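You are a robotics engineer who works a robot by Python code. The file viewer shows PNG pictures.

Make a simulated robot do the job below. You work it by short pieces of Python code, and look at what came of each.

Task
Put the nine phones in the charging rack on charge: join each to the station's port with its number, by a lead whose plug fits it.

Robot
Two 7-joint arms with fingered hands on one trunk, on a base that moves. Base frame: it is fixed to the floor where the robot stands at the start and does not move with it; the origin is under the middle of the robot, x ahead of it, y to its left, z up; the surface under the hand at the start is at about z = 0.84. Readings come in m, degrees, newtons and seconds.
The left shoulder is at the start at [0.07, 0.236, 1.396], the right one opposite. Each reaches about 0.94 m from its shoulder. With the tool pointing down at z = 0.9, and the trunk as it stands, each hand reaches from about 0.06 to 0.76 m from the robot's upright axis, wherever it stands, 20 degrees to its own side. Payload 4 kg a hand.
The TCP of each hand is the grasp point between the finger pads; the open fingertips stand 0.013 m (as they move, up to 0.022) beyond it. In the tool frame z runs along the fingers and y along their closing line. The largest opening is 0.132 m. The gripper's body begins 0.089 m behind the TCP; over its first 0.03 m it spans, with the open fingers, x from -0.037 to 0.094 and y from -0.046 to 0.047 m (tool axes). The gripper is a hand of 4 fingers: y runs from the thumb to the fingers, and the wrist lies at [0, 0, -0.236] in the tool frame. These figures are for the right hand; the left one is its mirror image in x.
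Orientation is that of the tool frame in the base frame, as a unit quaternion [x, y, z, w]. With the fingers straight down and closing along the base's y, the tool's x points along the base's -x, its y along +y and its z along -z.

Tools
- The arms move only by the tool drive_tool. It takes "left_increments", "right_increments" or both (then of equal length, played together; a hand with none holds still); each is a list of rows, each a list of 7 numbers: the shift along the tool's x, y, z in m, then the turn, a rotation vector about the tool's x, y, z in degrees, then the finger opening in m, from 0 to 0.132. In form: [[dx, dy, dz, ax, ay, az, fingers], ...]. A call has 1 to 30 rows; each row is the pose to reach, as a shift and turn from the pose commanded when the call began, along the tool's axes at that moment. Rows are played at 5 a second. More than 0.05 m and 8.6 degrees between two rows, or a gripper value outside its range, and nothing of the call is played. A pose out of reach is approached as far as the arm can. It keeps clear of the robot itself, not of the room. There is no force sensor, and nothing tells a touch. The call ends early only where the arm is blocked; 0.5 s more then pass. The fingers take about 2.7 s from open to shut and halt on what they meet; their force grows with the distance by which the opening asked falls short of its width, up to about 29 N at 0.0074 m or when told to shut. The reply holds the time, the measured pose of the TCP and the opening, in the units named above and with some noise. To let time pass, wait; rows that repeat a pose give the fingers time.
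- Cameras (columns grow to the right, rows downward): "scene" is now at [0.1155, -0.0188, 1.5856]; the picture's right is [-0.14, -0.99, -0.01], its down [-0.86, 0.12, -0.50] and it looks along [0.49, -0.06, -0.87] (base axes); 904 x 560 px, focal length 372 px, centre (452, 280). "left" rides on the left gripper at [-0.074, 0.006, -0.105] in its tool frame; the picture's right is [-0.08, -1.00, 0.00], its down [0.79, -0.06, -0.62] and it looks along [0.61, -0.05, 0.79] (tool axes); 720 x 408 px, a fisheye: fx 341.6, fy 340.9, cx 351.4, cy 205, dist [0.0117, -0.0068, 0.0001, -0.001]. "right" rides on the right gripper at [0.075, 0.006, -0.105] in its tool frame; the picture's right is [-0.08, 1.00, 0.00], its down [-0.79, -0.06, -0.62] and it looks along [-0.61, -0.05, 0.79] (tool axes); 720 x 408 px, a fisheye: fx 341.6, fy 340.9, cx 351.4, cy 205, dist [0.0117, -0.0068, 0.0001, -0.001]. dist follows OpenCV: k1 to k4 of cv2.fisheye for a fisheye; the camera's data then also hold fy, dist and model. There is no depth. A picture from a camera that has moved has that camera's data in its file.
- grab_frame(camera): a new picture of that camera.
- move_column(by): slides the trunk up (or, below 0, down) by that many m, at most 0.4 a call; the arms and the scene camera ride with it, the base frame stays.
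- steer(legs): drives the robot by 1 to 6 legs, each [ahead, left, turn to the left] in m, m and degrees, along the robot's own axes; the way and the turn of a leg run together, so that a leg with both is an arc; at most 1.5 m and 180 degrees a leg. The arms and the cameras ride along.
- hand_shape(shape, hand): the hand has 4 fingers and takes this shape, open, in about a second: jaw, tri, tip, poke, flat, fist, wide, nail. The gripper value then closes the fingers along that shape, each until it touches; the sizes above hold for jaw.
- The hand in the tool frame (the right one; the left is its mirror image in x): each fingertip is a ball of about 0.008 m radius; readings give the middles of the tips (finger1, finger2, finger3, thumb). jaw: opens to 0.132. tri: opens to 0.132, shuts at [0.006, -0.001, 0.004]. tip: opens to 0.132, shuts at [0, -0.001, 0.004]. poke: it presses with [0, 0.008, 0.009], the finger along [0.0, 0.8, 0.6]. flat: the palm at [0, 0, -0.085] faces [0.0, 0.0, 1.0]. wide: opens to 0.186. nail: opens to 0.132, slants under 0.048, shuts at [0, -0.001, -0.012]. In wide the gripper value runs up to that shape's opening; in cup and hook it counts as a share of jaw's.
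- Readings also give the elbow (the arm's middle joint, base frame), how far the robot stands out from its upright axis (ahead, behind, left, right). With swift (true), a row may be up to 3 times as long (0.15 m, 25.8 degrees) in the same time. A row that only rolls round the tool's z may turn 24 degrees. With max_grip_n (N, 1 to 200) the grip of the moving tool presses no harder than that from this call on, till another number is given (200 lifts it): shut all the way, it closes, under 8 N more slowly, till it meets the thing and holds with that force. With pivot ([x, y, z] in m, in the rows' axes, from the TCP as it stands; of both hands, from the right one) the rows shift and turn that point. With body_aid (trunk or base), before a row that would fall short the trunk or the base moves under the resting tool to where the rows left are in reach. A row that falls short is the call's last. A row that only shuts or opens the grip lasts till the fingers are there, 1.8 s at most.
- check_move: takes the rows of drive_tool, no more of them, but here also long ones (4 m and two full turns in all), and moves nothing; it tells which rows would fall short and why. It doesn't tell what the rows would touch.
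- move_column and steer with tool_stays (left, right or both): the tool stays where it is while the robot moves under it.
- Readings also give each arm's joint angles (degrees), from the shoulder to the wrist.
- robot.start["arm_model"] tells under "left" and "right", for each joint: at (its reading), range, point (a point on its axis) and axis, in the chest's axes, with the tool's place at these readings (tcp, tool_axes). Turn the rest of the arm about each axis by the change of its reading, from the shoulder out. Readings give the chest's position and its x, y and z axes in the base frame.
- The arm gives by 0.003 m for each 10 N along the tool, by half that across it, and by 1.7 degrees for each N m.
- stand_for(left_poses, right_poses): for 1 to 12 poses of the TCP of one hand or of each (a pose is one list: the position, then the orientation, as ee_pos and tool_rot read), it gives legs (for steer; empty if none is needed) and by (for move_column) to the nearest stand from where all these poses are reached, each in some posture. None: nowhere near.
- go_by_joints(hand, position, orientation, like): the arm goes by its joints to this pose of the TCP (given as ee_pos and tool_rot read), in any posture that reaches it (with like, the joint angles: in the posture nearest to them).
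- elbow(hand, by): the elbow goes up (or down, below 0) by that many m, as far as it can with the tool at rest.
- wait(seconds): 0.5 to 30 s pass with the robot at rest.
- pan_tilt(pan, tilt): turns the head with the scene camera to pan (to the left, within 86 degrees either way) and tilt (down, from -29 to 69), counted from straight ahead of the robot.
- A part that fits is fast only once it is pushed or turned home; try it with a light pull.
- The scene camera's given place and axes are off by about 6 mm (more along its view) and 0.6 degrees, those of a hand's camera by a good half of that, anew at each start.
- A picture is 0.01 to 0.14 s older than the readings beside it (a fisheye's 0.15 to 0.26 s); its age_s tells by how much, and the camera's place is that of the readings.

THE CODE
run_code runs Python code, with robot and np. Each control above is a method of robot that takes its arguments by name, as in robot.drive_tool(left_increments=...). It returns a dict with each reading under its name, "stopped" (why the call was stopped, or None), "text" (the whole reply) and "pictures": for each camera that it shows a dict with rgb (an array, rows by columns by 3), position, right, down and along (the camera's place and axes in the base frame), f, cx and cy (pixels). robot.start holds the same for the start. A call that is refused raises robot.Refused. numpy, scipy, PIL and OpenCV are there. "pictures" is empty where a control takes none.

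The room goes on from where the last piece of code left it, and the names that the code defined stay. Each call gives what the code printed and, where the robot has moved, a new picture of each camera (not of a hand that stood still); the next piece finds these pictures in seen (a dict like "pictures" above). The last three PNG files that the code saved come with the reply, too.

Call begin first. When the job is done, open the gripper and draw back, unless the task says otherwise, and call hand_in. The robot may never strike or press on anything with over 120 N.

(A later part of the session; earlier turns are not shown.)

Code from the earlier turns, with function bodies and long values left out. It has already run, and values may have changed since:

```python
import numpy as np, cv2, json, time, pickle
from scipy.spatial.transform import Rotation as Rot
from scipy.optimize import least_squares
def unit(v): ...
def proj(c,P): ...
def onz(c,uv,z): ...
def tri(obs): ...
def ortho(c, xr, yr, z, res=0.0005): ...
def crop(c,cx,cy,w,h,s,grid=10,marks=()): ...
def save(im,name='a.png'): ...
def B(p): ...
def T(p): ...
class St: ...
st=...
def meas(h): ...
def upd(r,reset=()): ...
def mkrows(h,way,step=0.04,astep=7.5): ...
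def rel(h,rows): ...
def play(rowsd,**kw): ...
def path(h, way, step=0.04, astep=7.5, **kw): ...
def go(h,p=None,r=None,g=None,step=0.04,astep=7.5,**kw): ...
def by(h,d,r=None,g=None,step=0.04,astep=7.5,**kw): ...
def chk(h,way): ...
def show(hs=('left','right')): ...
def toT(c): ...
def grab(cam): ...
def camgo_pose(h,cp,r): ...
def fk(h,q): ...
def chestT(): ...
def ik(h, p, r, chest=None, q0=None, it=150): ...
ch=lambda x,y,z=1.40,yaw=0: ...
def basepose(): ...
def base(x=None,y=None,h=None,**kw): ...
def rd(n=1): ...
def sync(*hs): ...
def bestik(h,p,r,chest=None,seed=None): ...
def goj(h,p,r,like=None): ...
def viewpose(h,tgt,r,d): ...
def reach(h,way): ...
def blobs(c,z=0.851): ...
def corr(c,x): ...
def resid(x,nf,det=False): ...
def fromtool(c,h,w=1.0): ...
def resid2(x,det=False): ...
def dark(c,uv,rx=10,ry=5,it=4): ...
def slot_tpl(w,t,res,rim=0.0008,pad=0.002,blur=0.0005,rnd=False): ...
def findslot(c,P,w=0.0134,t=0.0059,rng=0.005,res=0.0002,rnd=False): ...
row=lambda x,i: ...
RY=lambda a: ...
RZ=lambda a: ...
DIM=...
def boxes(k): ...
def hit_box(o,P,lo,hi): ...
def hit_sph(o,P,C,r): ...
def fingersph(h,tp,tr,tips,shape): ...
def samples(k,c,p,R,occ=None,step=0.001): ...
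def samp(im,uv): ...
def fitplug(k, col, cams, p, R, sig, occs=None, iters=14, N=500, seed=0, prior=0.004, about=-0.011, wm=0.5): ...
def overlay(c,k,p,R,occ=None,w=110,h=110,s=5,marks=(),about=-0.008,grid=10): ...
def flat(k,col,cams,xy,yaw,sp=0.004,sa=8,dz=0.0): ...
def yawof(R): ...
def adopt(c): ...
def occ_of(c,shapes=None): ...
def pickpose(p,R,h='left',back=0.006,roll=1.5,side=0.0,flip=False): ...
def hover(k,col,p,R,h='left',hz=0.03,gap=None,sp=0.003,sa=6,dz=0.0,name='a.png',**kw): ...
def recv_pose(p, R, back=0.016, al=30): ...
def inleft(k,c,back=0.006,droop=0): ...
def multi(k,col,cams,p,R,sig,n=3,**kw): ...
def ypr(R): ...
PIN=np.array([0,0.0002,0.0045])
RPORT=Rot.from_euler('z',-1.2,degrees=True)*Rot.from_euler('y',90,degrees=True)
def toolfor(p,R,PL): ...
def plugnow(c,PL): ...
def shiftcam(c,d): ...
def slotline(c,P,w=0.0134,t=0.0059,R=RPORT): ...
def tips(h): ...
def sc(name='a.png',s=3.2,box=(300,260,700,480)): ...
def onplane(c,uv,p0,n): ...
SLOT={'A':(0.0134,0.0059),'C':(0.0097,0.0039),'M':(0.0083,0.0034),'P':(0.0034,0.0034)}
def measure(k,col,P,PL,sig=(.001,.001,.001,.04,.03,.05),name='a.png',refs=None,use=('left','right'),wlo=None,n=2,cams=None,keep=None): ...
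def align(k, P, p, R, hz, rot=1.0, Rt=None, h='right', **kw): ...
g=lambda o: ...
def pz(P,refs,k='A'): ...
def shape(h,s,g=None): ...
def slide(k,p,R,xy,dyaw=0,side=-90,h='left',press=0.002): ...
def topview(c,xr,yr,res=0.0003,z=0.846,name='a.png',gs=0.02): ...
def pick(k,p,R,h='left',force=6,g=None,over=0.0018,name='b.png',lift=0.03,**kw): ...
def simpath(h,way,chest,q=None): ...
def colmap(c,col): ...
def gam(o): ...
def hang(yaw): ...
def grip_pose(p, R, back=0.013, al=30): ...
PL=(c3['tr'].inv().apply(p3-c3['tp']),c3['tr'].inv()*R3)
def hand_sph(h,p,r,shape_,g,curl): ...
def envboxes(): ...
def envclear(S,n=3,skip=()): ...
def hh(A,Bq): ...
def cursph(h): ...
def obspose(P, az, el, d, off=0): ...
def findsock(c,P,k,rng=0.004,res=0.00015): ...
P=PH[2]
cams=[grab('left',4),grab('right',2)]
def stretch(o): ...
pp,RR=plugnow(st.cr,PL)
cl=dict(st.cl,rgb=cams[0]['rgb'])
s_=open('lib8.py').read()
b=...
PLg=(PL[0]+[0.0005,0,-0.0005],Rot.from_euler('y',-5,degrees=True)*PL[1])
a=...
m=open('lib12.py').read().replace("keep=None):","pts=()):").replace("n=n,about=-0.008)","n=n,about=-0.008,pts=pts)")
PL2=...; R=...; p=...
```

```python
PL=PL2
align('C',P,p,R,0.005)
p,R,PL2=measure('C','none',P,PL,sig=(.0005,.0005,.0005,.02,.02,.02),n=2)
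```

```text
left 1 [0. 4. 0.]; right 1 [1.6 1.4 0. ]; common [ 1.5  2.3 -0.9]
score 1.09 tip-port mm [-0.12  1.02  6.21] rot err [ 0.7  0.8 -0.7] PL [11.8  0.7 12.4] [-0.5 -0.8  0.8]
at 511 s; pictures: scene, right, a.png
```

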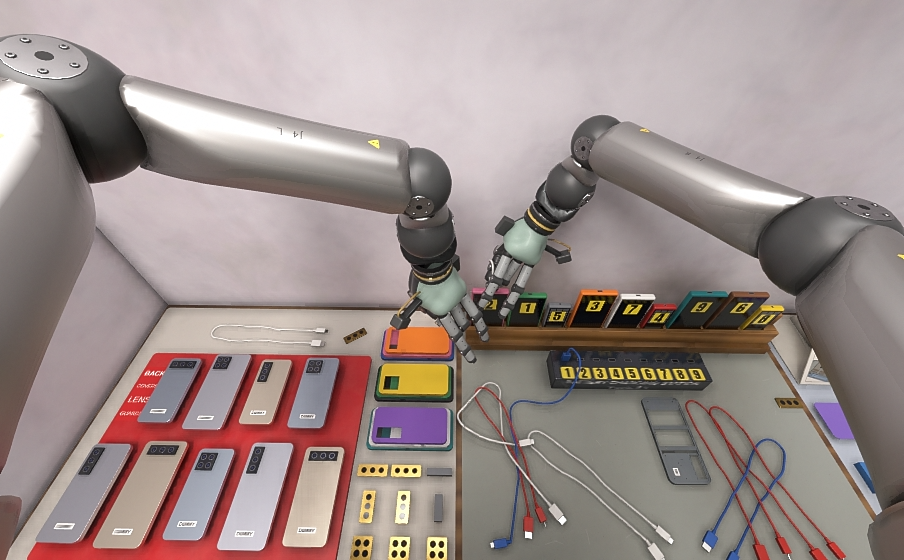

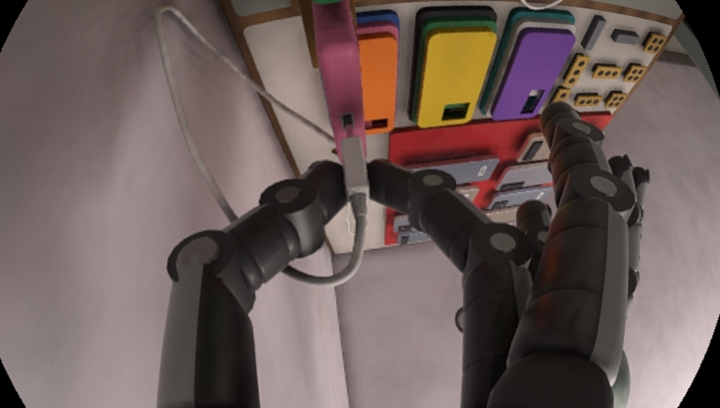

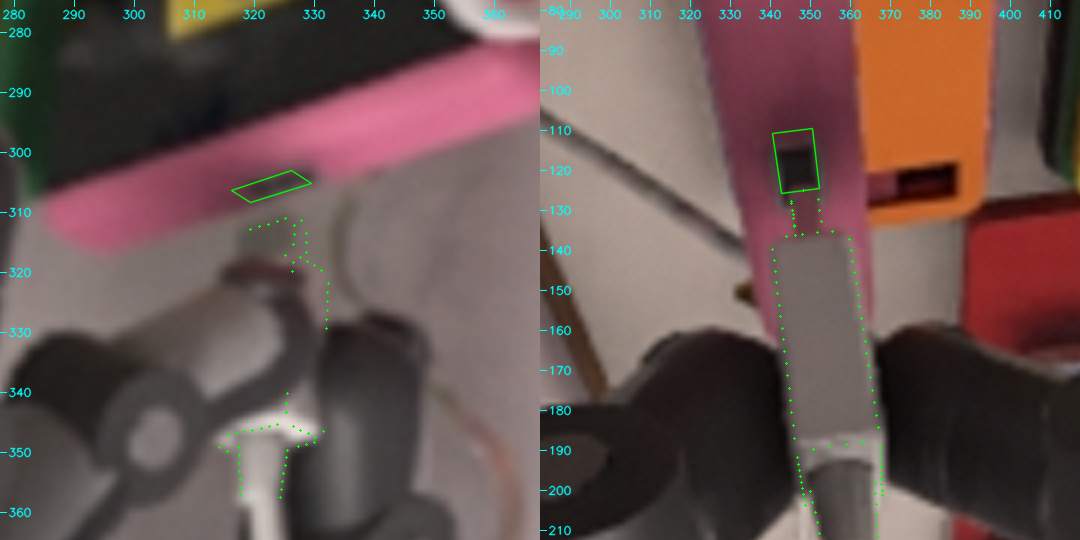

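```python
src=r'''
def plugmask(c,k,p,R,occ,dil=3):
    m=np.zeros(c['rgb'].shape[:2],np.uint8)
    for lo,hi in boxes(k):
        C=np.array([[x,y,z] for x in (lo[0],hi[0]) for y in (lo[1],hi[1]) for z in (lo[2],hi[2])])
        cv2.fillConvexPoly(m,cv2.convexHull(np.round(proj(c,p+R.apply(C))).astype(np.int32)),255)
    for C,r in zip(*occ):
        u=proj(c,C); cv2.circle(m,(int(u[0]),int(u[1])),int(r/np.linalg.norm(C-c['position'])*341),255,-1)
    return cv2.dilate(m,np.ones((2*dil+1,2*dil+1),np.uint8))
def register(c,ref,P,box,mask,rng=0.003,res=0.0002):
    x0,x1,y0,y1=box; xr=(P[0]+x0,P[0]+x1); yr=(P[1]+y0,P[1]+y1)
    t=ortho(c,xr,yr,P[2],res).astype(np.float32); m=ortho(dict(c,rgb=mask),xr,yr,P[2],res)<100
    if m.mean()<0.15: return None,0
    big=ortho(ref,(xr[0]-rng,xr[1]+rng),(yr[0]-rng,yr[1]+rng),P[2],res).astype(np.float32)
    hp=lambda o:np.sqrt(o+4)
    s=cv2.matchTemplate(hp(big),hp(t),cv2.TM_CCOEFF_NORMED,mask=np.repeat(m[...,None],3,2).astype(np.float32)); s=np.nan_to_num(s,posinf=0,neginf=0)
    i,j=np.unravel_index(s.argmax(),s.shape); di=dj=0
    if 0<i<s.shape[0]-1 and 0<j<s.shape[1]-1:
        di=0.5*(s[i-1,j]-s[i+1,j])/(s[i-1,j]-2*s[i,j]+s[i+1,j]); dj=0.5*(s[i,j-1]-s[i,j+1])/(s[i,j-1]-2*s[i,j]+s[i,j+1])
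    return np.array([rng-(i+di)*res,rng-(j+dj)*res,0]),float(s[i,j])
def measure(k,col,P,PL,sig=(.0007,.0007,.0007,.025,.02,.03),name='a.png',first=False,n=2,cams=None,pts=(),box=None,refs=None,quiet=False):
    if cams is None: rd(); cams=[grab(h,2 if h=='left' else 1) for h in ('left','right')]
    w,t=SLOT[k]; D=[]; info=''
    if first: st.D={}; st.ref={}
    for c in cams:
        h=c['name']
        if first:
            o=[(Pq,)+(findslot(c,Pq,w,t,rng=0.005) if k=='A' else findsock(c,Pq,k,rng=0.005)) for Pq in (refs or [P])]
            ds=[Pq-Q for Pq,Q,s in o if s>0.62]; s=max(x[2] for x in o); d=np.median(ds,0) if ds else np.zeros(3); st.ref[h]=shiftcam(c,d)
        else:
            p0,R0_=plugnow(shiftcam(cams[1],st.X['right']),PL); c0=shiftcam(c,st.D[h]); cx=shiftcam(c,st.X[h])
            bx=box or ((-0.042,0.007,-0.047,0.014) if k=='A' else (-0.0052,0.0052,-0.010,0.010))
            d,s=register(c0,st.ref[h],P,bx,plugmask(cx,k,p0,R0_,occ_of(cx)))
            d=st.D[h]+d if s>0.75 else st.D[h]
        st.D[h]=d; D.append(d); info+='%s %.2f %s '%(h[0],s,np.round(d[:2]*1000,1))
    def f(x):
        o=[x[:3]/0.0015,x[3:]/0.0006]
        for i,c in enumerate(cams):
            u=unit(P-c['position']); e=x[:3]+x[3+3*i:6+3*i]-D[i]; o.append((e-u*(u@e))/0.00005)
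        return np.concatenate(o)
    x=least_squares(f,np.zeros(9),x_scale=1e-3).x
    st.X={c['name']:x[:3]+x[3+3*i:6+3*i] for i,c in enumerate(cams)}
    out=[shiftcam(c,st.X[c['name']]) for c in cams]; cl,cr=out; p,R=plugnow(cr,PL)
    p,R,s=multi(k,col,out,p,R,sig,n=n,about=-0.008,pts=pts)
    tip=p+R.apply([DIM[k]['l'],0,0]); e=(R*st.Rt.inv()).as_rotvec(degrees=True)
    PL2=(cr['tr'].inv().apply(p-cr['tp']),cr['tr'].inv()*R); st.tip=tip-P; st.e=e; st.sc=s
    st.pin=cr['tp']+cr['tr'].apply(PIN)-P; st.dz=T(meas('right')[0]-st.cmd['right'][0])
    if not quiet: print(info,'| sc %.2f'%s,'tip',np.round(st.tip*1000,1),'rot',np.round(e,1),'pinch/plug',np.round(PL2[1].inv().apply(PIN-PL2[0])*1000,1),'give',np.round(st.dz*1000,1))
    st.ov=np.hstack([overlay(c,k,p,R,occ_of(c),w=ww,h=int(ww*1.0),s=480/ww,marks=[slotline(c,P,w,t,st.Rt)],about=0.0) for c,ww in ((cl,80),(cr,120))])
    if name: save(gam(st.ov),name)
    st.cl,st.cr=cl,cr; st.cams=cams
    return p,R,PL2
'''
open('lib18.py','w').write(src); exec(src); st.Rt=RPORT
_=measure('C','none',P,PL,first=True,cams=cams,name=None)
p,R,PL2=measure('C','none',P,PL)
```

```text
l 0.88 [-0.   3.5] r 0.93 [2.3 0.4]  | sc 1.24 tip [ 2.  -0.3 12. ] rot [ 1.8 -0.2 -0.5] pinch/plug [-12.6   6.7   1.6] give [ 1.1  1.8 -0. ]
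l 0.97 [0.3 4.1] r 0.97 [ 1.7 -0.3]  | sc 1.13 tip [-0.3 -1.6  5.7] rot [-3.6  0.5 -0.5] pinch/plug [-12.6   6.9   1.4] give [ 0.8  1.4 -0. ]
at 514 s; pictures: scene, a.png
```

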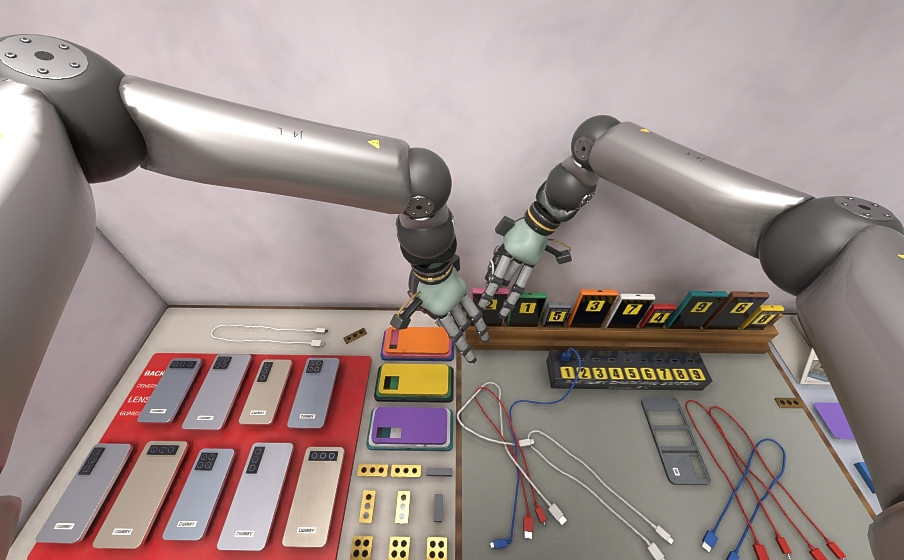

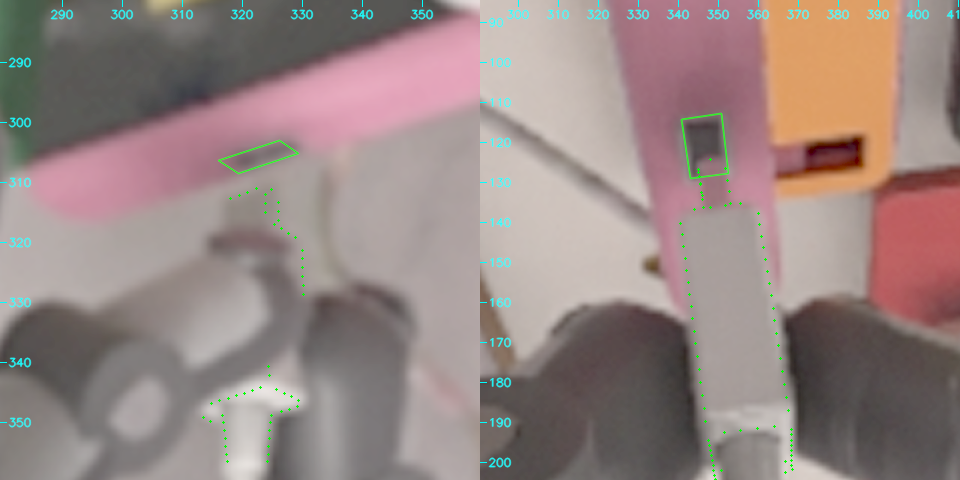

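```python
a=open('lib17.py').read().replace("np.where(sil,wm,0.1)","np.where(sil,wm,0.8*wm)"); open('lib17.py','w').write(a); exec(a)
LOCK=(.001,.001,.001,1e-6,1e-6,1e-6)
p,R,_=measure('C','none',P,PL,sig=LOCK,cams=st.cams,name=None); o1=st.ov
by('right',[-st.tip[0]*0.8,-st.tip[1]*0.8,0.002-st.tip[2]])
p,R,_=measure('C','none',P,PL,sig=LOCK,name=None); save(gam(np.vstack([o1,st.ov])))
```

```text
l 0.97 [0.4 4. ] r 0.97 [ 1.7 -0.3]  | sc 1.08 tip [-0.  -0.6  5.7] rot [-0.1 -0.  -0.2] pinch/plug [-12.2   7.    1.4] give [ 0.8  1.4 -0. ]
l 0.92 [1.4 2.6] r 0.87 [2.4 0.1]  | sc 1.06 tip [0.7 0.  2.8] rot [-0.  -0.1 -0.1] pinch/plug [-12.9   5.8   1.4] give [0.2 1.3 0.4]
at 518 s; pictures: scene, right, a.png
```

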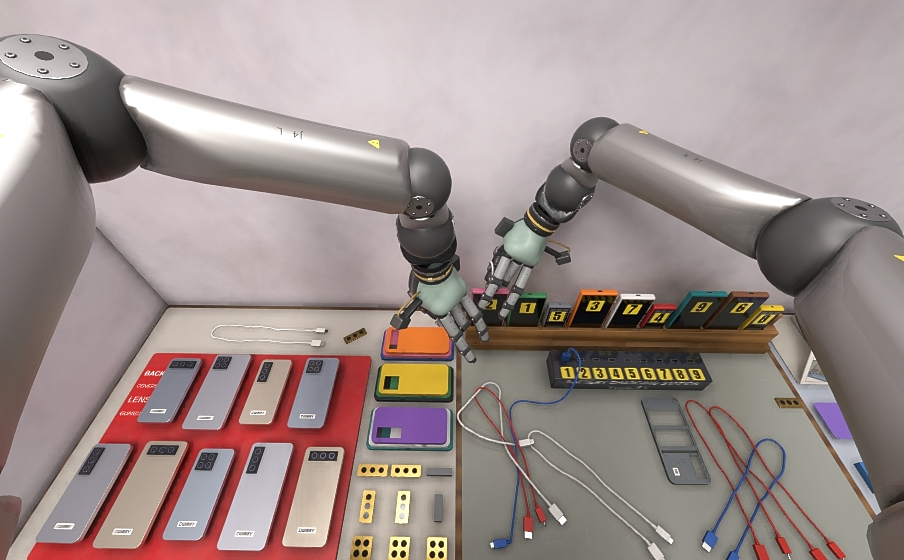

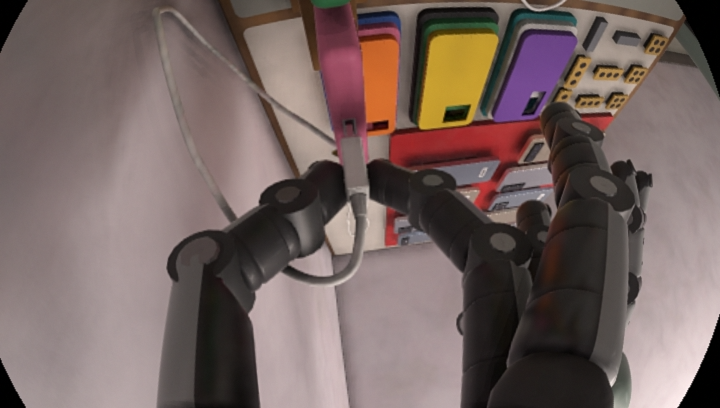

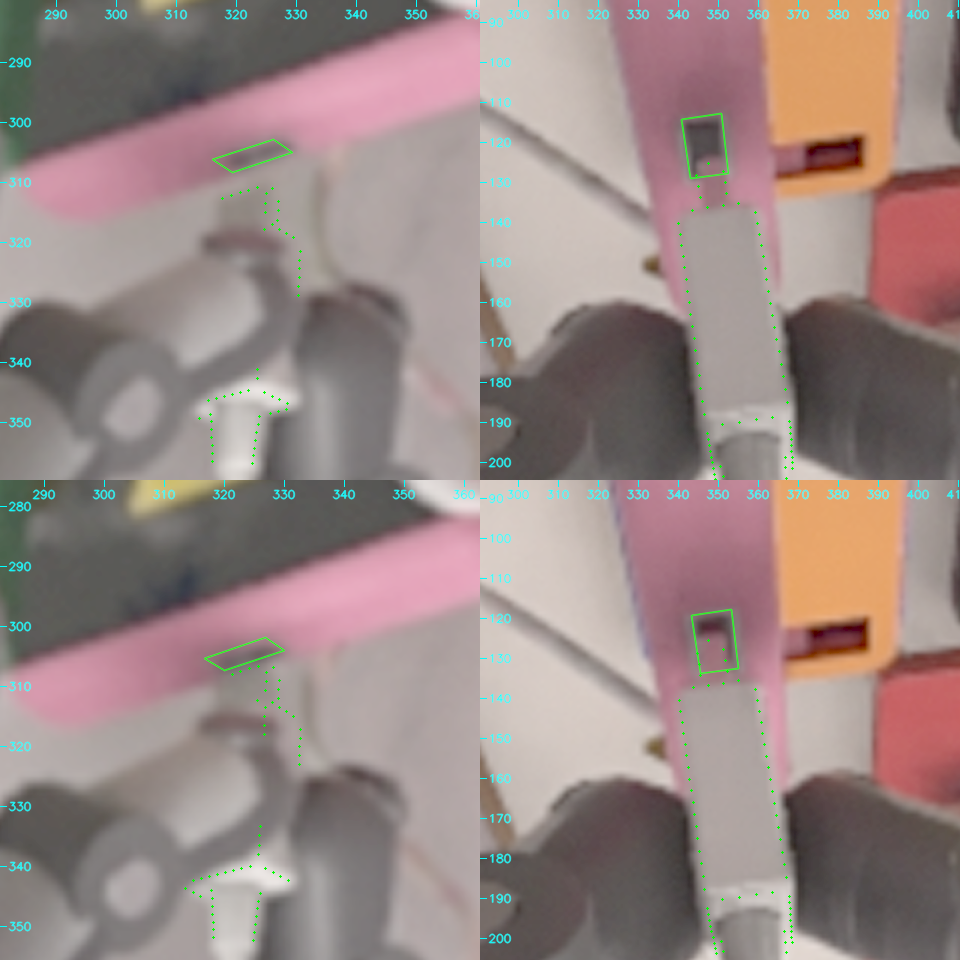

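```python
by('right',[-0.0004,0,-0.002]); by('right',[0,0,-0.0035],step=0.0012)
SEMI=(.001,.001,.001,.01,.02,.04)
p,R,_=measure('C','none',P,PL,sig=SEMI)
```

```text
l 0.00 [1.4 2.6] r 0.43 [2.4 0.1]  | sc 1.19 tip [ 0.6 -0.4 -0.2] rot [-5.2  0.5 -0.7] pinch/plug [-12.6   6.1   1.6] give [2.4 2.8 1.7]
at 523 s; pictures: scene, right, a.png
```

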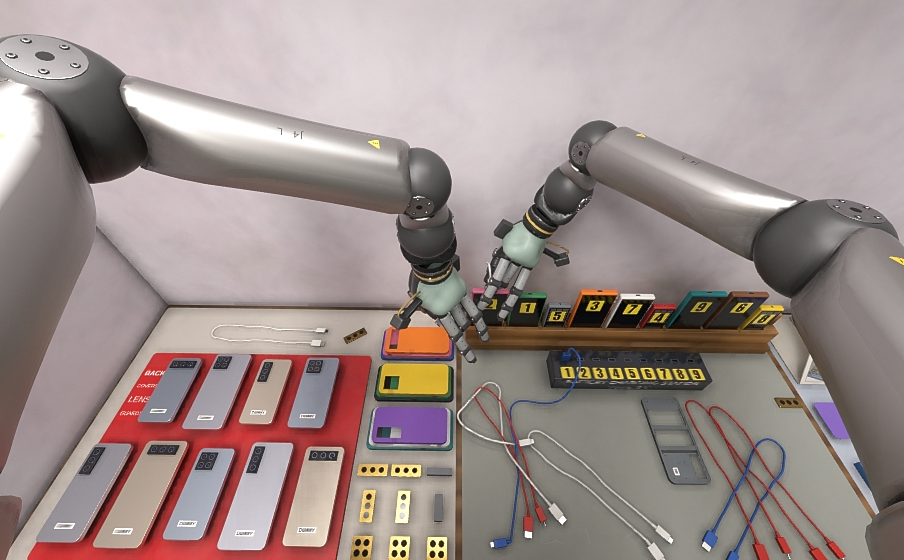

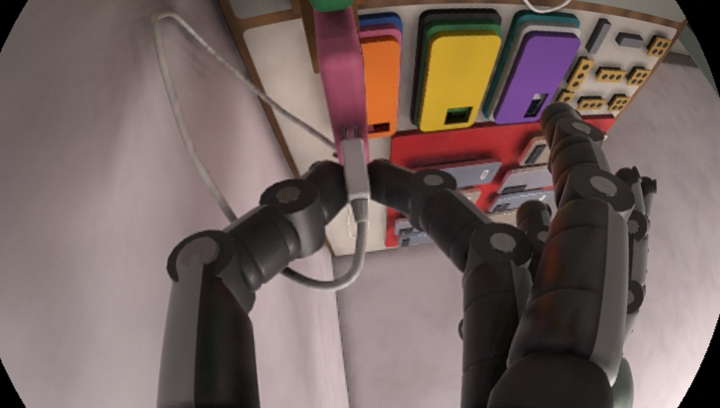

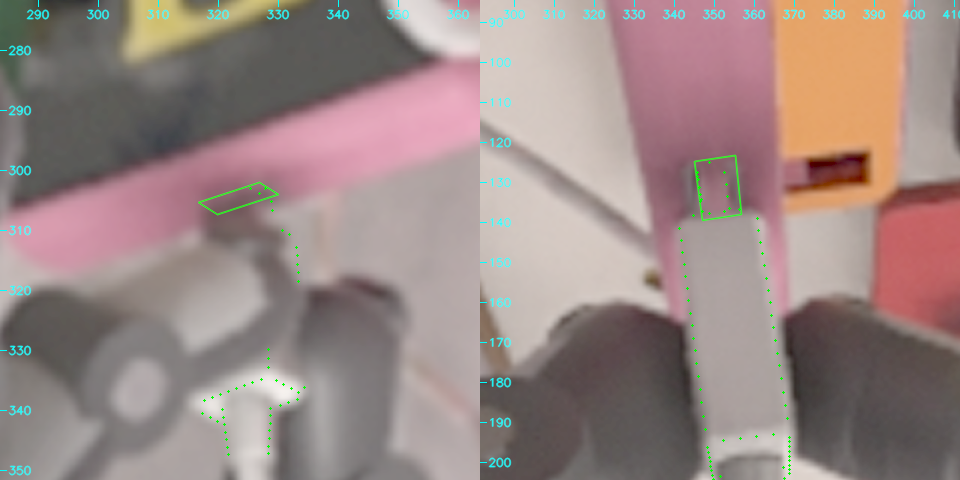

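```python
cams2=[grab('left',4),grab('right',4)]
save(np.hstack([stretch(crop(cams2[0],324,308,40,40,16,5)),stretch(crop(cams2[1],350,130,40,40,16,5))]))
```

```text
at 523 s; pictures: a.png
```

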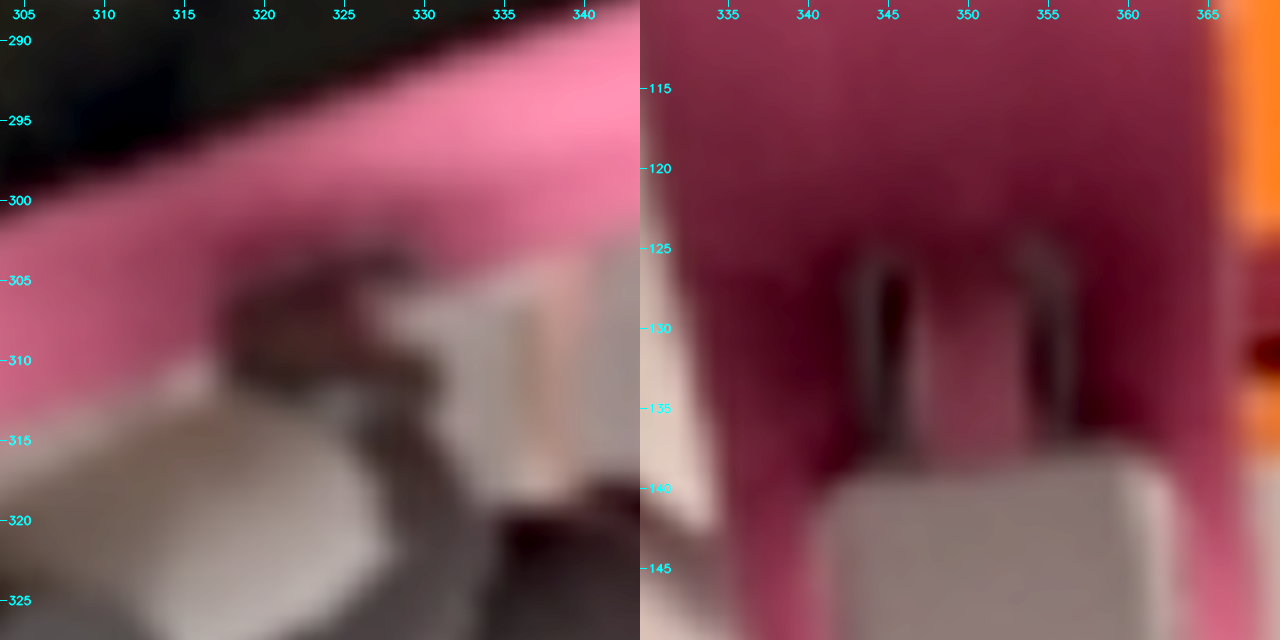

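```python
by('right',[0,0.0005,0.007]); 
p,R,PL2=measure('C','none',P,PL,sig=SEMI,n=3)
save(np.hstack([stretch(crop(st.cams[0],324,328,44,60,12,5)),stretch(crop(st.cams[1],350,128,44,60,12,5))]),'b.png')
```

```text
l 0.91 [1.6 2.7] r 0.89 [ 1.7 -1.2]  | sc 1.06 tip [-0.  -0.   3.8] rot [-4.3  0.3 -0.1] pinch/plug [-13.    6.    1.6] give [ 2.8  3.4 -0.4]
at 524 s; pictures: scene, right, a.png, b.png
```

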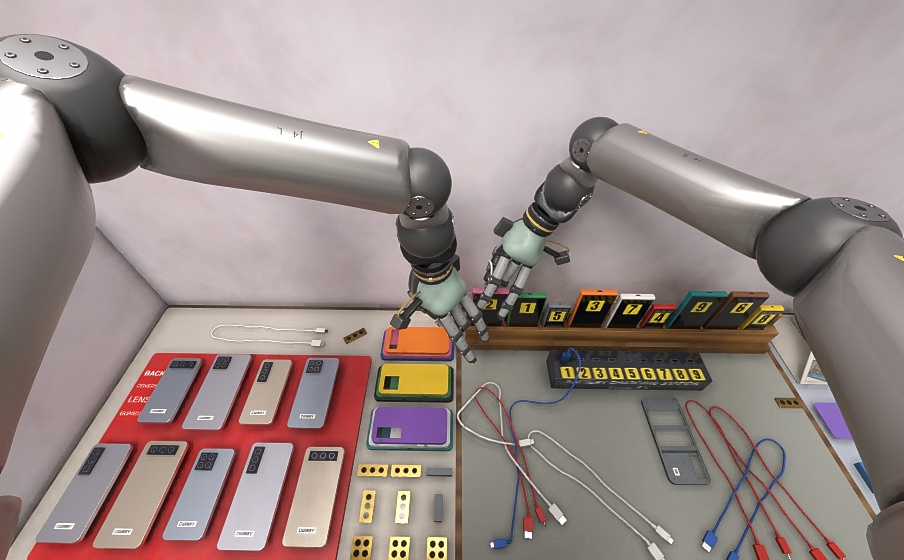

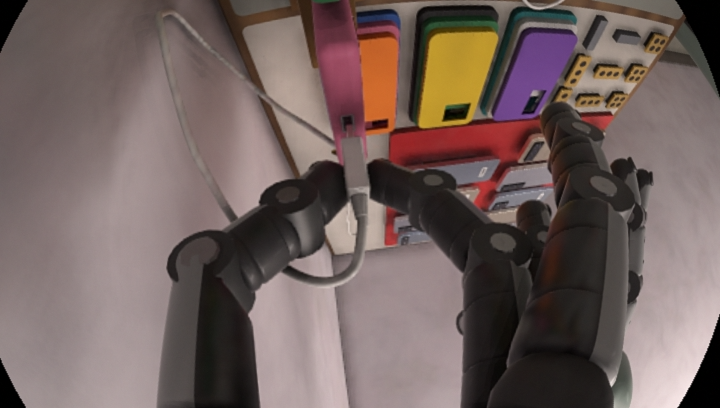

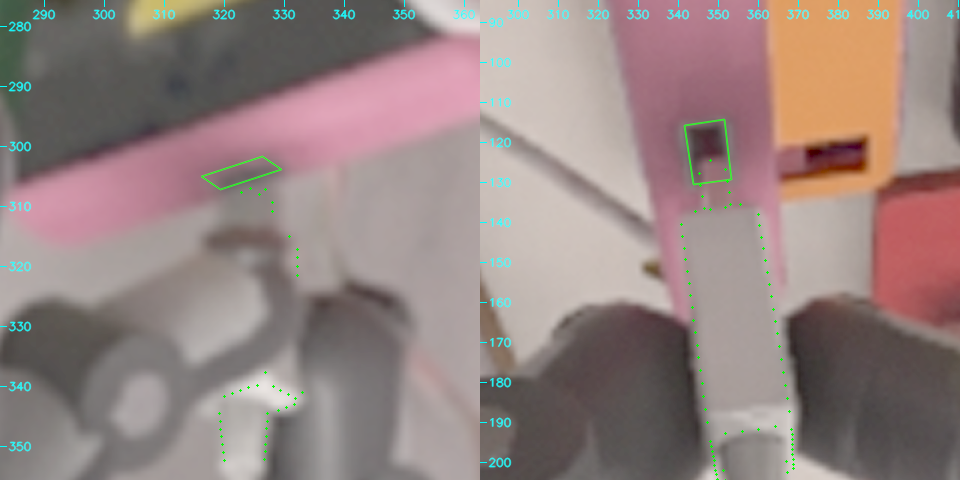

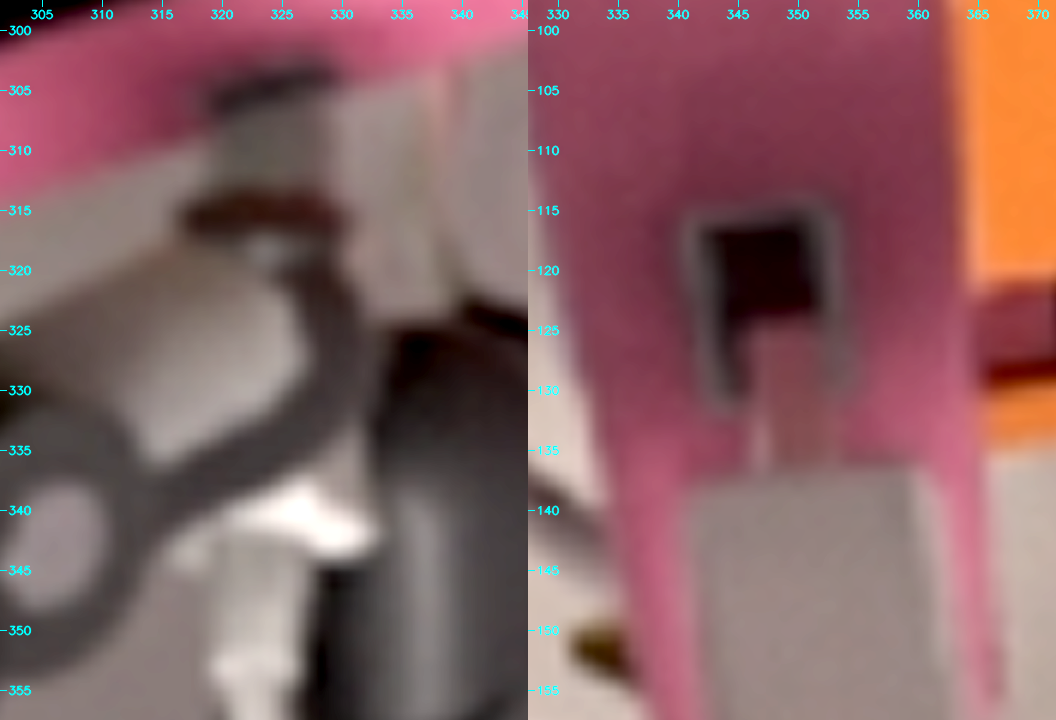

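```python
PL=PL2
align('C',P+[0.0001,0.0003,0],p,R,0.0025)
p,R,PL2=measure('C','none',P,PL,sig=LOCK,n=2)
save(np.hstack([stretch(crop(st.cams[0],324,325,44,60,9,5)),stretch(crop(st.cams[1],350,128,44,60,9,5))]),'b.png')
```

```text
l 0.96 [0.4 2.8] r 0.93 [2.5 1.1]  | sc 1.22 tip [-0.2 -0.6  3.8] rot [ 0.1 -0.  -0.1] pinch/plug [-13.    5.6   1.9] give [ 1.5  1.  -0.5]
at 529 s; pictures: scene, right, a.png, b.png
```

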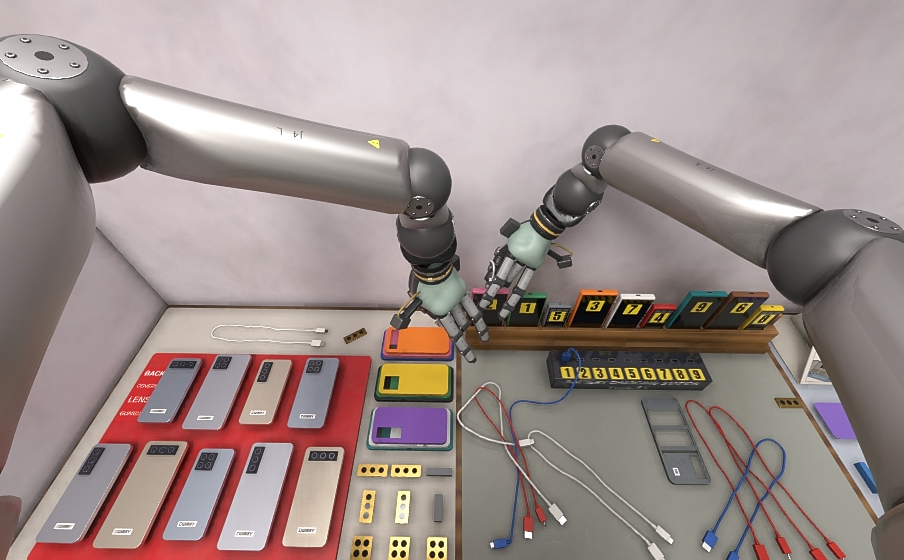

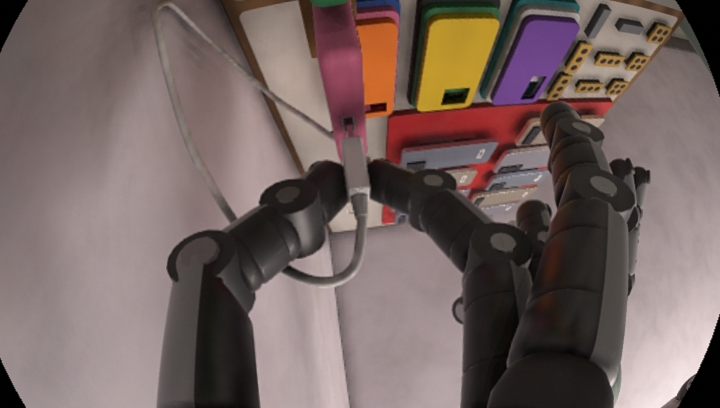

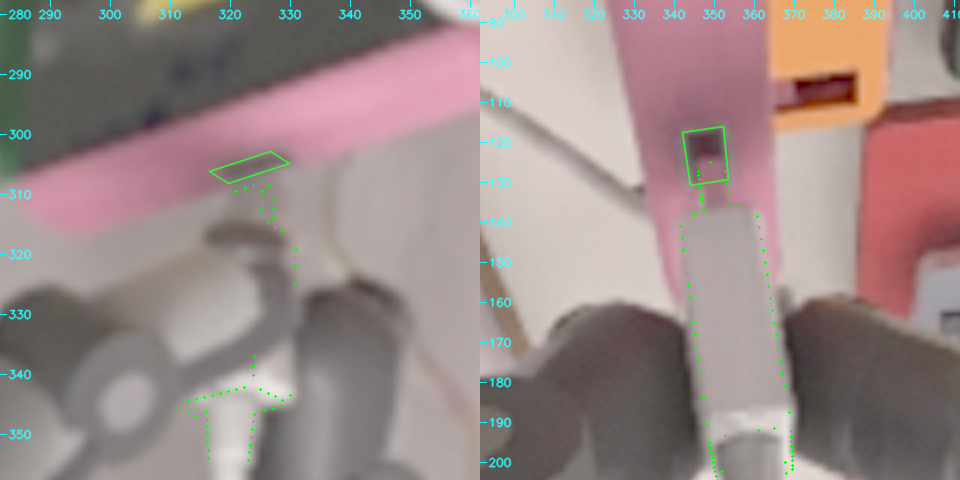

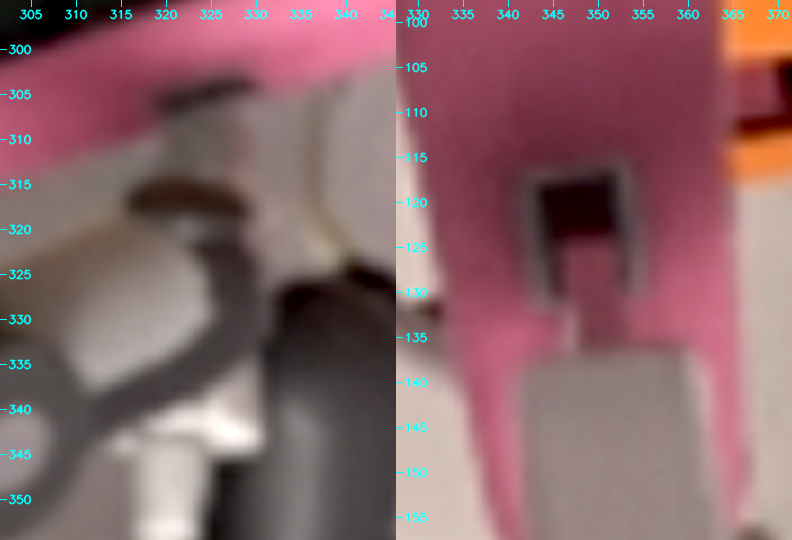

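```python
def zoom2(c,P,s=7,w=44,h=50):
    return np.vstack([stretch(crop(x,*(proj(y,P)+[0,8]),w,h,s,0)) for x,y in zip(c,(st.cl,st.cr))])
by('right',[0.0001,0.0011,-0.0015]); ims=[]
for i in range(4):
    p,R,PL2=measure('C','none',P,PL,sig=LOCK,n=1,name=None); ims.append(zoom2(st.cams,P))
    if i<3: by('right',[0,0,-0.0015])
save(np.hstack(ims))
```

```text
l 0.91 [2.5 2. ] r 0.80 [ 2.2 -0.8]  | sc 1.10 tip [0.6 1.8 1.8] rot [ 0.1  0.  -0.2] pinch/plug [-13.2   5.4   1.9] give [1.9 2.5 1.1]
l 0.00 [2.5 2. ] r 0.79 [ 4.  -3.8]  | sc 1.12 tip [ 0.4  0.9 -0.8] rot [ 0.1  0.  -0.1] pinch/plug [-13.    5.2   1.7] give [-0.1  3.2  0.8]
l 0.00 [2.5 2. ] r 0.75 [ 2.3 -4.4]  | sc 1.08 tip [ 1.1  1.5 -2.1] rot [ 0.1 -0.1 -0.2] pinch/plug [-13.5   4.1   1.7] give [1.9 2.3 1.5]
l 0.00 [2.5 2. ] r 0.80 [ 1.4 -6.8]  | sc 1.03 tip [ 0.   1.4 -3.6] rot [ 0.2 -0.1 -0. ] pinch/plug [-13.4   4.3   1.9] give [1.6 3.3 2.3]
at 538 s; pictures: scene, right, a.png
```

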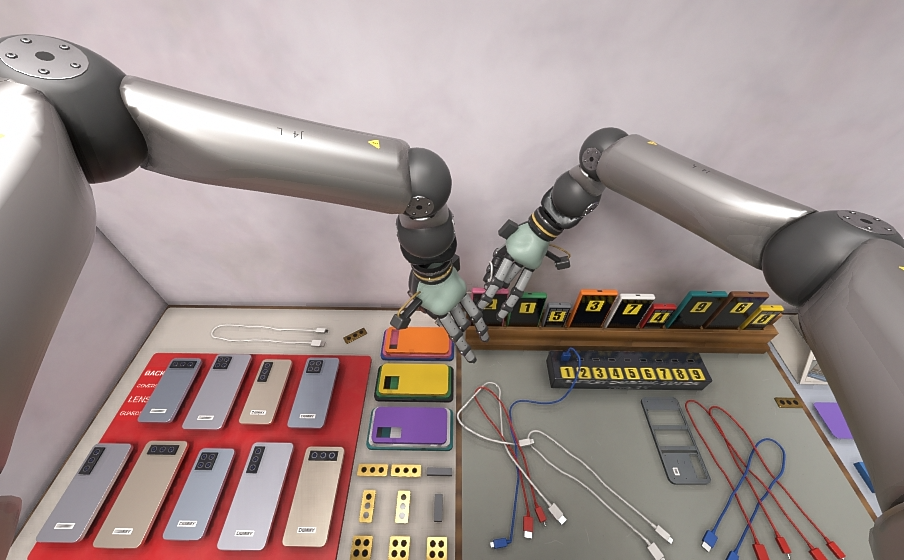

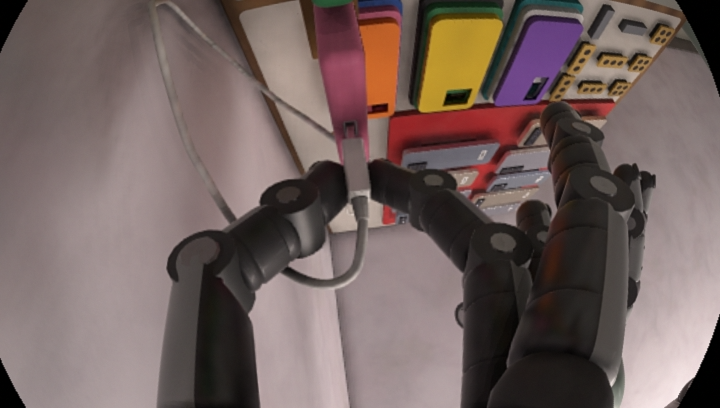

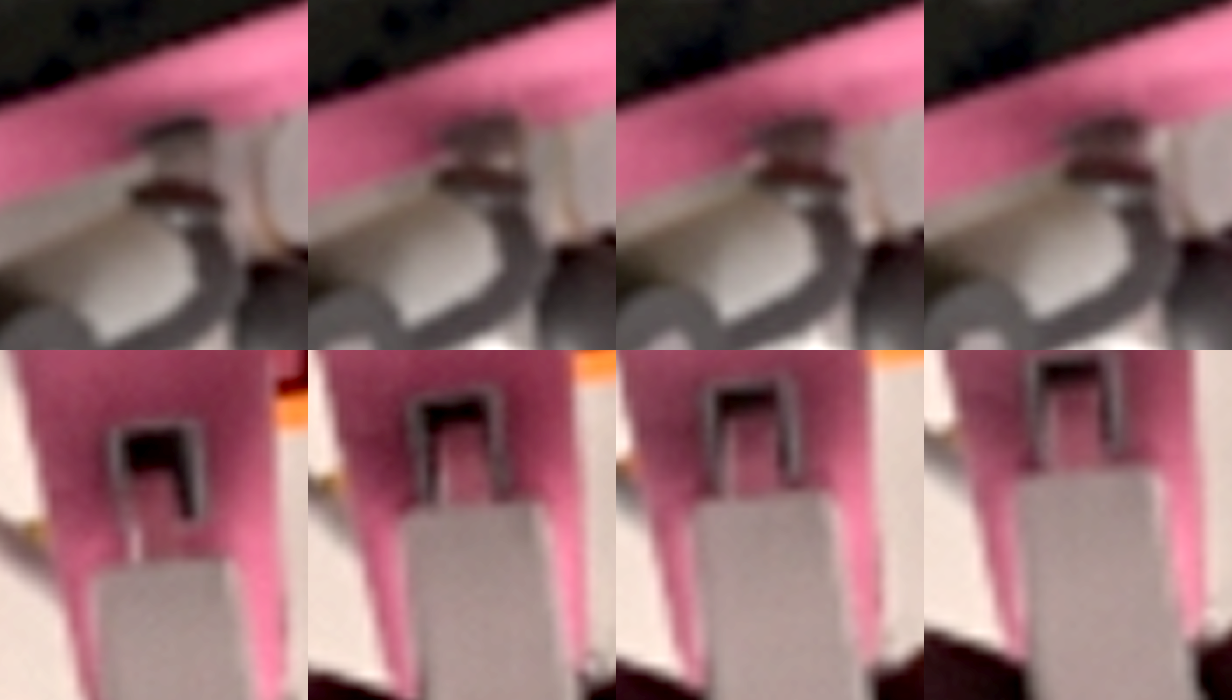

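```python
HIST=[cams2,st.cams]
src=r'''
def register(c,ref,P,box,mask,rng=0.003,res=0.0002,d0=None,sd=0.0015):
    x0,x1,y0,y1=box; xr=(P[0]+x0-0.002,P[0]+x1+0.002); yr=(P[1]+y0-0.002,P[1]+y1+0.002); e=int(round(0.002/res))
    def hp(o,m):
        g=np.sqrt(o.astype(np.float32).max(2)+4); G=lambda a,s:cv2.GaussianBlur(a,(0,0),s/res)
        return G(g*m,0.0002)/(G(m,0.0002)+1e-3)-G(g*m,0.0013)/(G(m,0.0013)+1e-3)
    m=(ortho(dict(c,rgb=mask),xr,yr,P[2],res)<100).astype(np.float32); t=hp(ortho(c,xr,yr,P[2],res),m)[e:-e,e:-e]; m=m[e:-e,e:-e]
    if m.mean()<0.15: return None,0
    b=ortho(ref,(xr[0]-rng,xr[1]+rng),(yr[0]-rng,yr[1]+rng),P[2],res); big=hp(b,np.ones(b.shape[:2],np.float32))[e:-e,e:-e]
    s=np.nan_to_num(cv2.matchTemplate(big,t,cv2.TM_CCOEFF_NORMED,mask=m),posinf=0,neginf=0)
    I,J=np.mgrid[:s.shape[0],:s.shape[1]]; s2=s-0.03*((rng-I*res)**2+(rng-J*res)**2)/sd**2
    i,j=np.unravel_index(s2.argmax(),s.shape); di=dj=0
    if 0<i<s.shape[0]-1 and 0<j<s.shape[1]-1:
        di=0.5*(s2[i-1,j]-s2[i+1,j])/(s2[i-1,j]-2*s2[i,j]+s2[i+1,j]); dj=0.5*(s2[i,j-1]-s2[i,j+1])/(s2[i,j-1]-2*s2[i,j]+s2[i,j+1])
    return np.array([rng-(i+di)*res,rng-(j+dj)*res,0]),float(s[i,j])
def handmask(c):
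    m=np.zeros(c['rgb'].shape[:2],np.uint8)
    for h in ('left','right'):
        C,r=cursph(h); U=proj(c,C)
        for u,cc,rr in zip(U,C,r):
            d=np.linalg.norm(cc-c['position'])
            if d>0.04 and np.abs(u).max()<2000: cv2.circle(m,(int(u[0]),int(u[1])),int((rr+0.004)/d*341),255,-1)
    return m
def stillreg(c,ref,P,mask,w=55):
    # the camera has stood still since ref: shift of the picture round P, in px
    u=np.round(proj(ref,P)).astype(int); x0,x1,y0,y1=max(u[0]-w,5),min(u[0]+w,714),max(u[1]-w,5),min(u[1]+w//3,402)
    def hp(im):
        g=np.sqrt(im.astype(np.float32)+4); return cv2.GaussianBlur(g,(0,0),0.7)-cv2.GaussianBlur(g,(0,0),3)
    m=(cv2.dilate(mask,np.ones((7,7),np.uint8))[y0:y1,x0:x1]==0).astype(np.float32)
    s=np.nan_to_num(cv2.matchTemplate(hp(ref['rgb'])[y0-4:y1+4,x0-4:x1+4],hp(c['rgb'])[y0:y1,x0:x1],cv2.TM_CCOEFF_NORMED,mask=np.dstack([m]*3)),posinf=0,neginf=0)
    i,j=np.unravel_index(s[1:-1,1:-1].argmax(),(7,7)); i+=1; j+=1
    di=0.5*(s[i-1,j]-s[i+1,j])/(s[i-1,j]-2*s[i,j]+s[i+1,j]); dj=0.5*(s[i,j-1]-s[i,j+1])/(s[i,j-1]-2*s[i,j]+s[i,j+1])
    return np.array([4-j-dj,4-i-di]),float(s[i,j])
def measure(k,col,P,PL,sig=(.0007,.0007,.0007,.025,.02,.03),name='a.png',first=False,n=2,cams=None,pts=(),refs=None,quiet=False):
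    if cams is None: rd(); cams=[grab(h,2) for h in ('left','right')]
    w,t=SLOT[k]; D=[]; info=''; st.ok=True
    if first: st.D={}; st.ref={}
    for c in cams:
        h=c['name']
        if first:
            o=[(Pq,)+(findslot(c,Pq,w,t,rng=0.005) if k=='A' else findsock(c,Pq,k,rng=0.005)) for Pq in (refs or [P])]
            ds=[Pq-Q for Pq,Q,s in o if s>0.62]; s=max(x[2] for x in o); d=np.median(ds,0) if ds else np.zeros(3); st.ref[h]=shiftcam(c,d); st.D[h]=d
        else:
            p0,R0_=plugnow(shiftcam(cams[1],st.X['right']),PL); cx=shiftcam(c,st.X[h]); pm=plugmask(cx,k,p0,R0_,occ_of(cx),1 if h=='right' else 4)
            if h=='left':
                du,s=stillreg(c,st.ref[h],P,np.maximum(pm,handmask(c))); d=P-onz(c,proj(st.ref[h],P)+(du if s>0.5 else 0),P[2]); info+='du %s '%np.round(du,1)
            else:
                bx=(-0.042,0.007,-0.047,0.004) if k=='A' else (-0.0045,0.0045,-w/2-0.003,0.002)
                d,s=register(shiftcam(c,st.D[h]),st.ref[h],P,bx,pm); d=st.D[h]+d if s>0.45 else st.D[h]; st.ok=s>0.45
        D.append(d); info+='%s %.2f %s '%(h[0],s,np.round(d[:2]*1000,1))
    def f(x):
        o=[x[:3]/0.0015,x[3:]/0.0006]
        for i,c in enumerate(cams):
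            u=unit(P-c['position']); e=x[:3]+x[3+3*i:6+3*i]-D[i]; o.append((e-u*(u@e))/(0.00005 if st.ok or i==0 else 0.001))
        return np.concatenate(o)
    x=least_squares(f,np.zeros(9),x_scale=1e-3).x
    st.X={c['name']:x[:3]+x[3+3*i:6+3*i] for i,c in enumerate(cams)}
    out=[shiftcam(c,st.X[c['name']]) for c in cams]; cl,cr=out; p,R=plugnow(cr,PL)
    p,R,s=multi(k,col,out,p,R,sig,n=n,about=-0.008,pts=pts)
    tip=p+R.apply([DIM[k]['l'],0,0]); e=(R*st.Rt.inv()).as_rotvec(degrees=True)
    PL2=(cr['tr'].inv().apply(p-cr['tp']),cr['tr'].inv()*R); st.tip=tip-P; st.e=e; st.sc=s
    st.pin=cr['tp']+cr['tr'].apply(PIN)-P; st.dz=T(meas('right')[0]-st.cmd['right'][0])
    if not quiet: print(info,'| sc %.2f'%s,'tip',np.round(st.tip*1000,1),'rot',np.round(e,1),'pinch/plug',np.round(PL2[1].inv().apply(PIN-PL2[0])*1000,1),'give',np.round(st.dz*1000,1))
    st.ov=np.hstack([overlay(c,k,p,R,occ_of(c),w=ww,h=int(ww*1.0),s=480/ww,marks=[slotline(c,P,w,t,st.Rt)],about=0.0) for c,ww in ((cl,80),(cr,120))])
    if name: save(gam(st.ov),name)
    st.cl,st.cr=cl,cr; st.cams=cams
    return p,R,PL2
def stretch(o):
    o=o.astype(np.float32); lo,hi=np.percentile(o,1),np.percentile(o,99.5); return (np.clip((o-lo)/(hi-lo),0,1)**0.75*255).astype(np.uint8)
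def zoom2(P,k,s=6,w=44,h=46):
    o=[]
    for c in (st.cl,st.cr):
        u=proj(c,P); im=stretch(crop(c,u[0],u[1]+8,w,h,s,0)); x0=int(round(u[0]-w/2)); y0=int(round(u[1]+8-h/2))
        for q in slotline(c,P,*SLOT[k],st.Rt)[:4]: cv2.circle(im,(int((q[0]-x0+0.5)*s),int((q[1]-y0+0.5)*s)),2,(0,255,0),-1)
        o.append(im)
    return np.vstack(o)
LOCK=(.001,.001,.001,1e-6,1e-6,1e-6); SEMI=(.001,.001,.001,.01,.02,.04)
'''
open('lib18.py','a').write(src); exec(src)
ims=[]
_=measure('C','none',P,PL,first=True,cams=cams,name=None,n=1)
for cs in HIST:
    p,R,PL2=measure('C','none',P,PL,sig=SEMI,cams=cs,name=None,n=2); ims.append(zoom2(P,'C'))
by('right',[0,-0.001,0.0045])
p,R,PL2=measure('C','none',P,PL,sig=SEMI,name=None,n=2); ims.append(zoom2(P,'C'))
save(np.hstack(ims))
```

```text
l 0.88 [-0.   3.5] r 0.93 [2.3 0.4]  | sc 1.32 tip [ 2.  -0.6 11.9] rot [ 0.9 -0.2 -0.7] pinch/plug [-12.7   6.8   1.5] give [1.6 3.3 2.3]
du [ 0.1 -0. ] l 0.95 [0.2 3.6] r 0.53 [5.  0.8]  | sc 1.18 tip [3.2 0.2 0.4] rot [-3.1  0.4 -0.4] pinch/plug [-11.9   6.7   1.6] give [1.6 3.3 2.3]
du [0.3 0. ] l 0.95 [0.2 2.7] r 0.64 [2.1 0.6]  | sc 1.24 tip [ 0.5  1.2 -1. ] rot [-1.5 -0.  -0.6] pinch/plug [-14.    6.4   1.7] give [1.6 3.3 2.3]
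du [ 0.3 -0.2] l 0.96 [0.1 2.6] r 0.83 [1.6 0.4]  | sc 1.26 tip [0.5 0.5 1.5] rot [-0.4  0.9 -0.3] pinch/plug [-12.8   6.    2. ] give [ 2.7  2.1 -0.6]
at 539 s; pictures: scene, a.png
```

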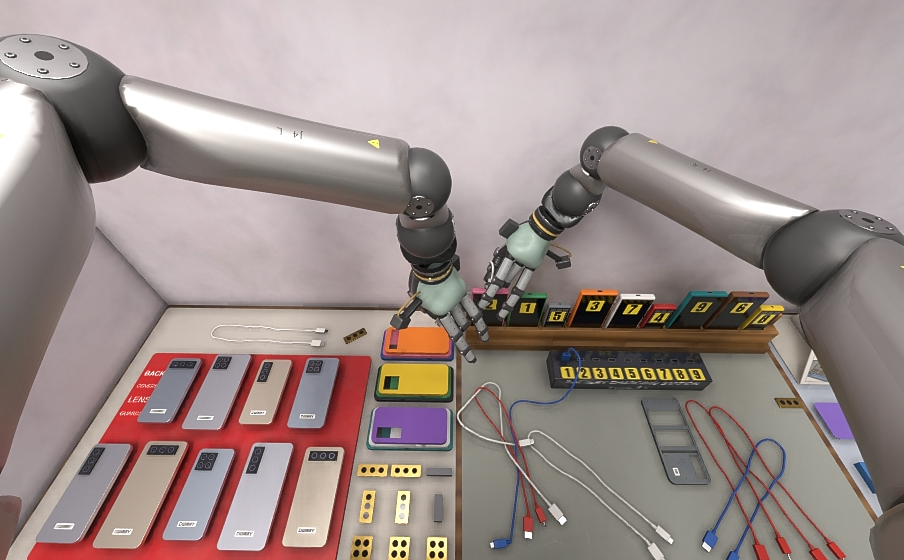

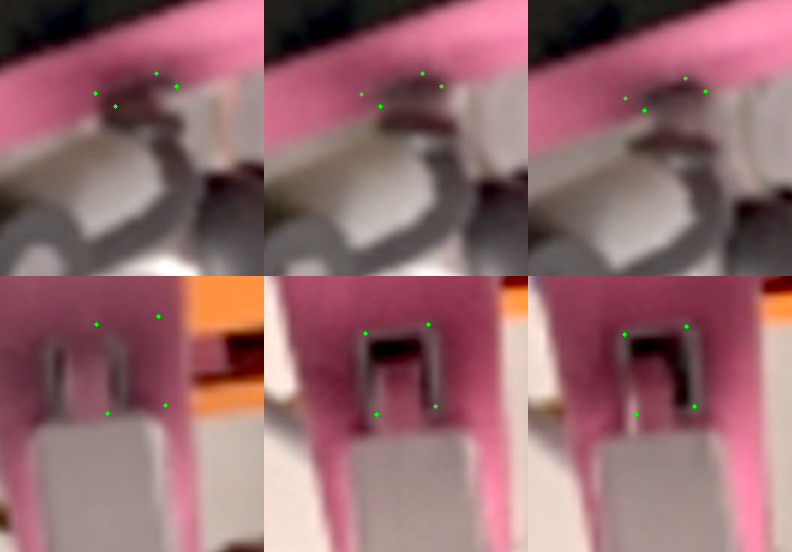

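```python
m=open('lib18.py').read().replace("if s>0.45 else st.D[h]; st.ok=s>0.45","if s>0.58 else st.D[h]; st.ok=s>0.58"); open('lib18.py','w').write(m); exec(m)
ims=[]
by('right',[-0.0005,-0.0004,-0.0015]); p,R,PL2=measure('C','none',P,PL,sig=LOCK,name=None,n=1); ims.append(zoom2(P,'C'))
by('right',[0,0,-0.0025]); p,R,PL2=measure('C','none',P,PL,sig=SEMI,name=None,n=2); ims.append(zoom2(P,'C'))
save(np.hstack(ims))
```

```text
du [-0.2 -0.9] l 0.95 [1.5 1.9] r 0.65 [ 3.4 -0.9]  | sc 1.20 tip [ 0.9 -0.5  1. ] rot [ 0.2 -0.1 -0.1] pinch/plug [-12.8   6.4   1.8] give [1.9 2.9 0.4]
du [-0.  -0.2] l 0.95 [0.5 2.8] r 0.61 [ 1.9 -1.3]  | sc 1.22 tip [ 0.6 -0.   0.3] rot [1.1 0.5 0. ] pinch/plug [-12.7   6.1   2.1] give [2.4 3.  2.9]
at 544 s; pictures: scene, a.png
```

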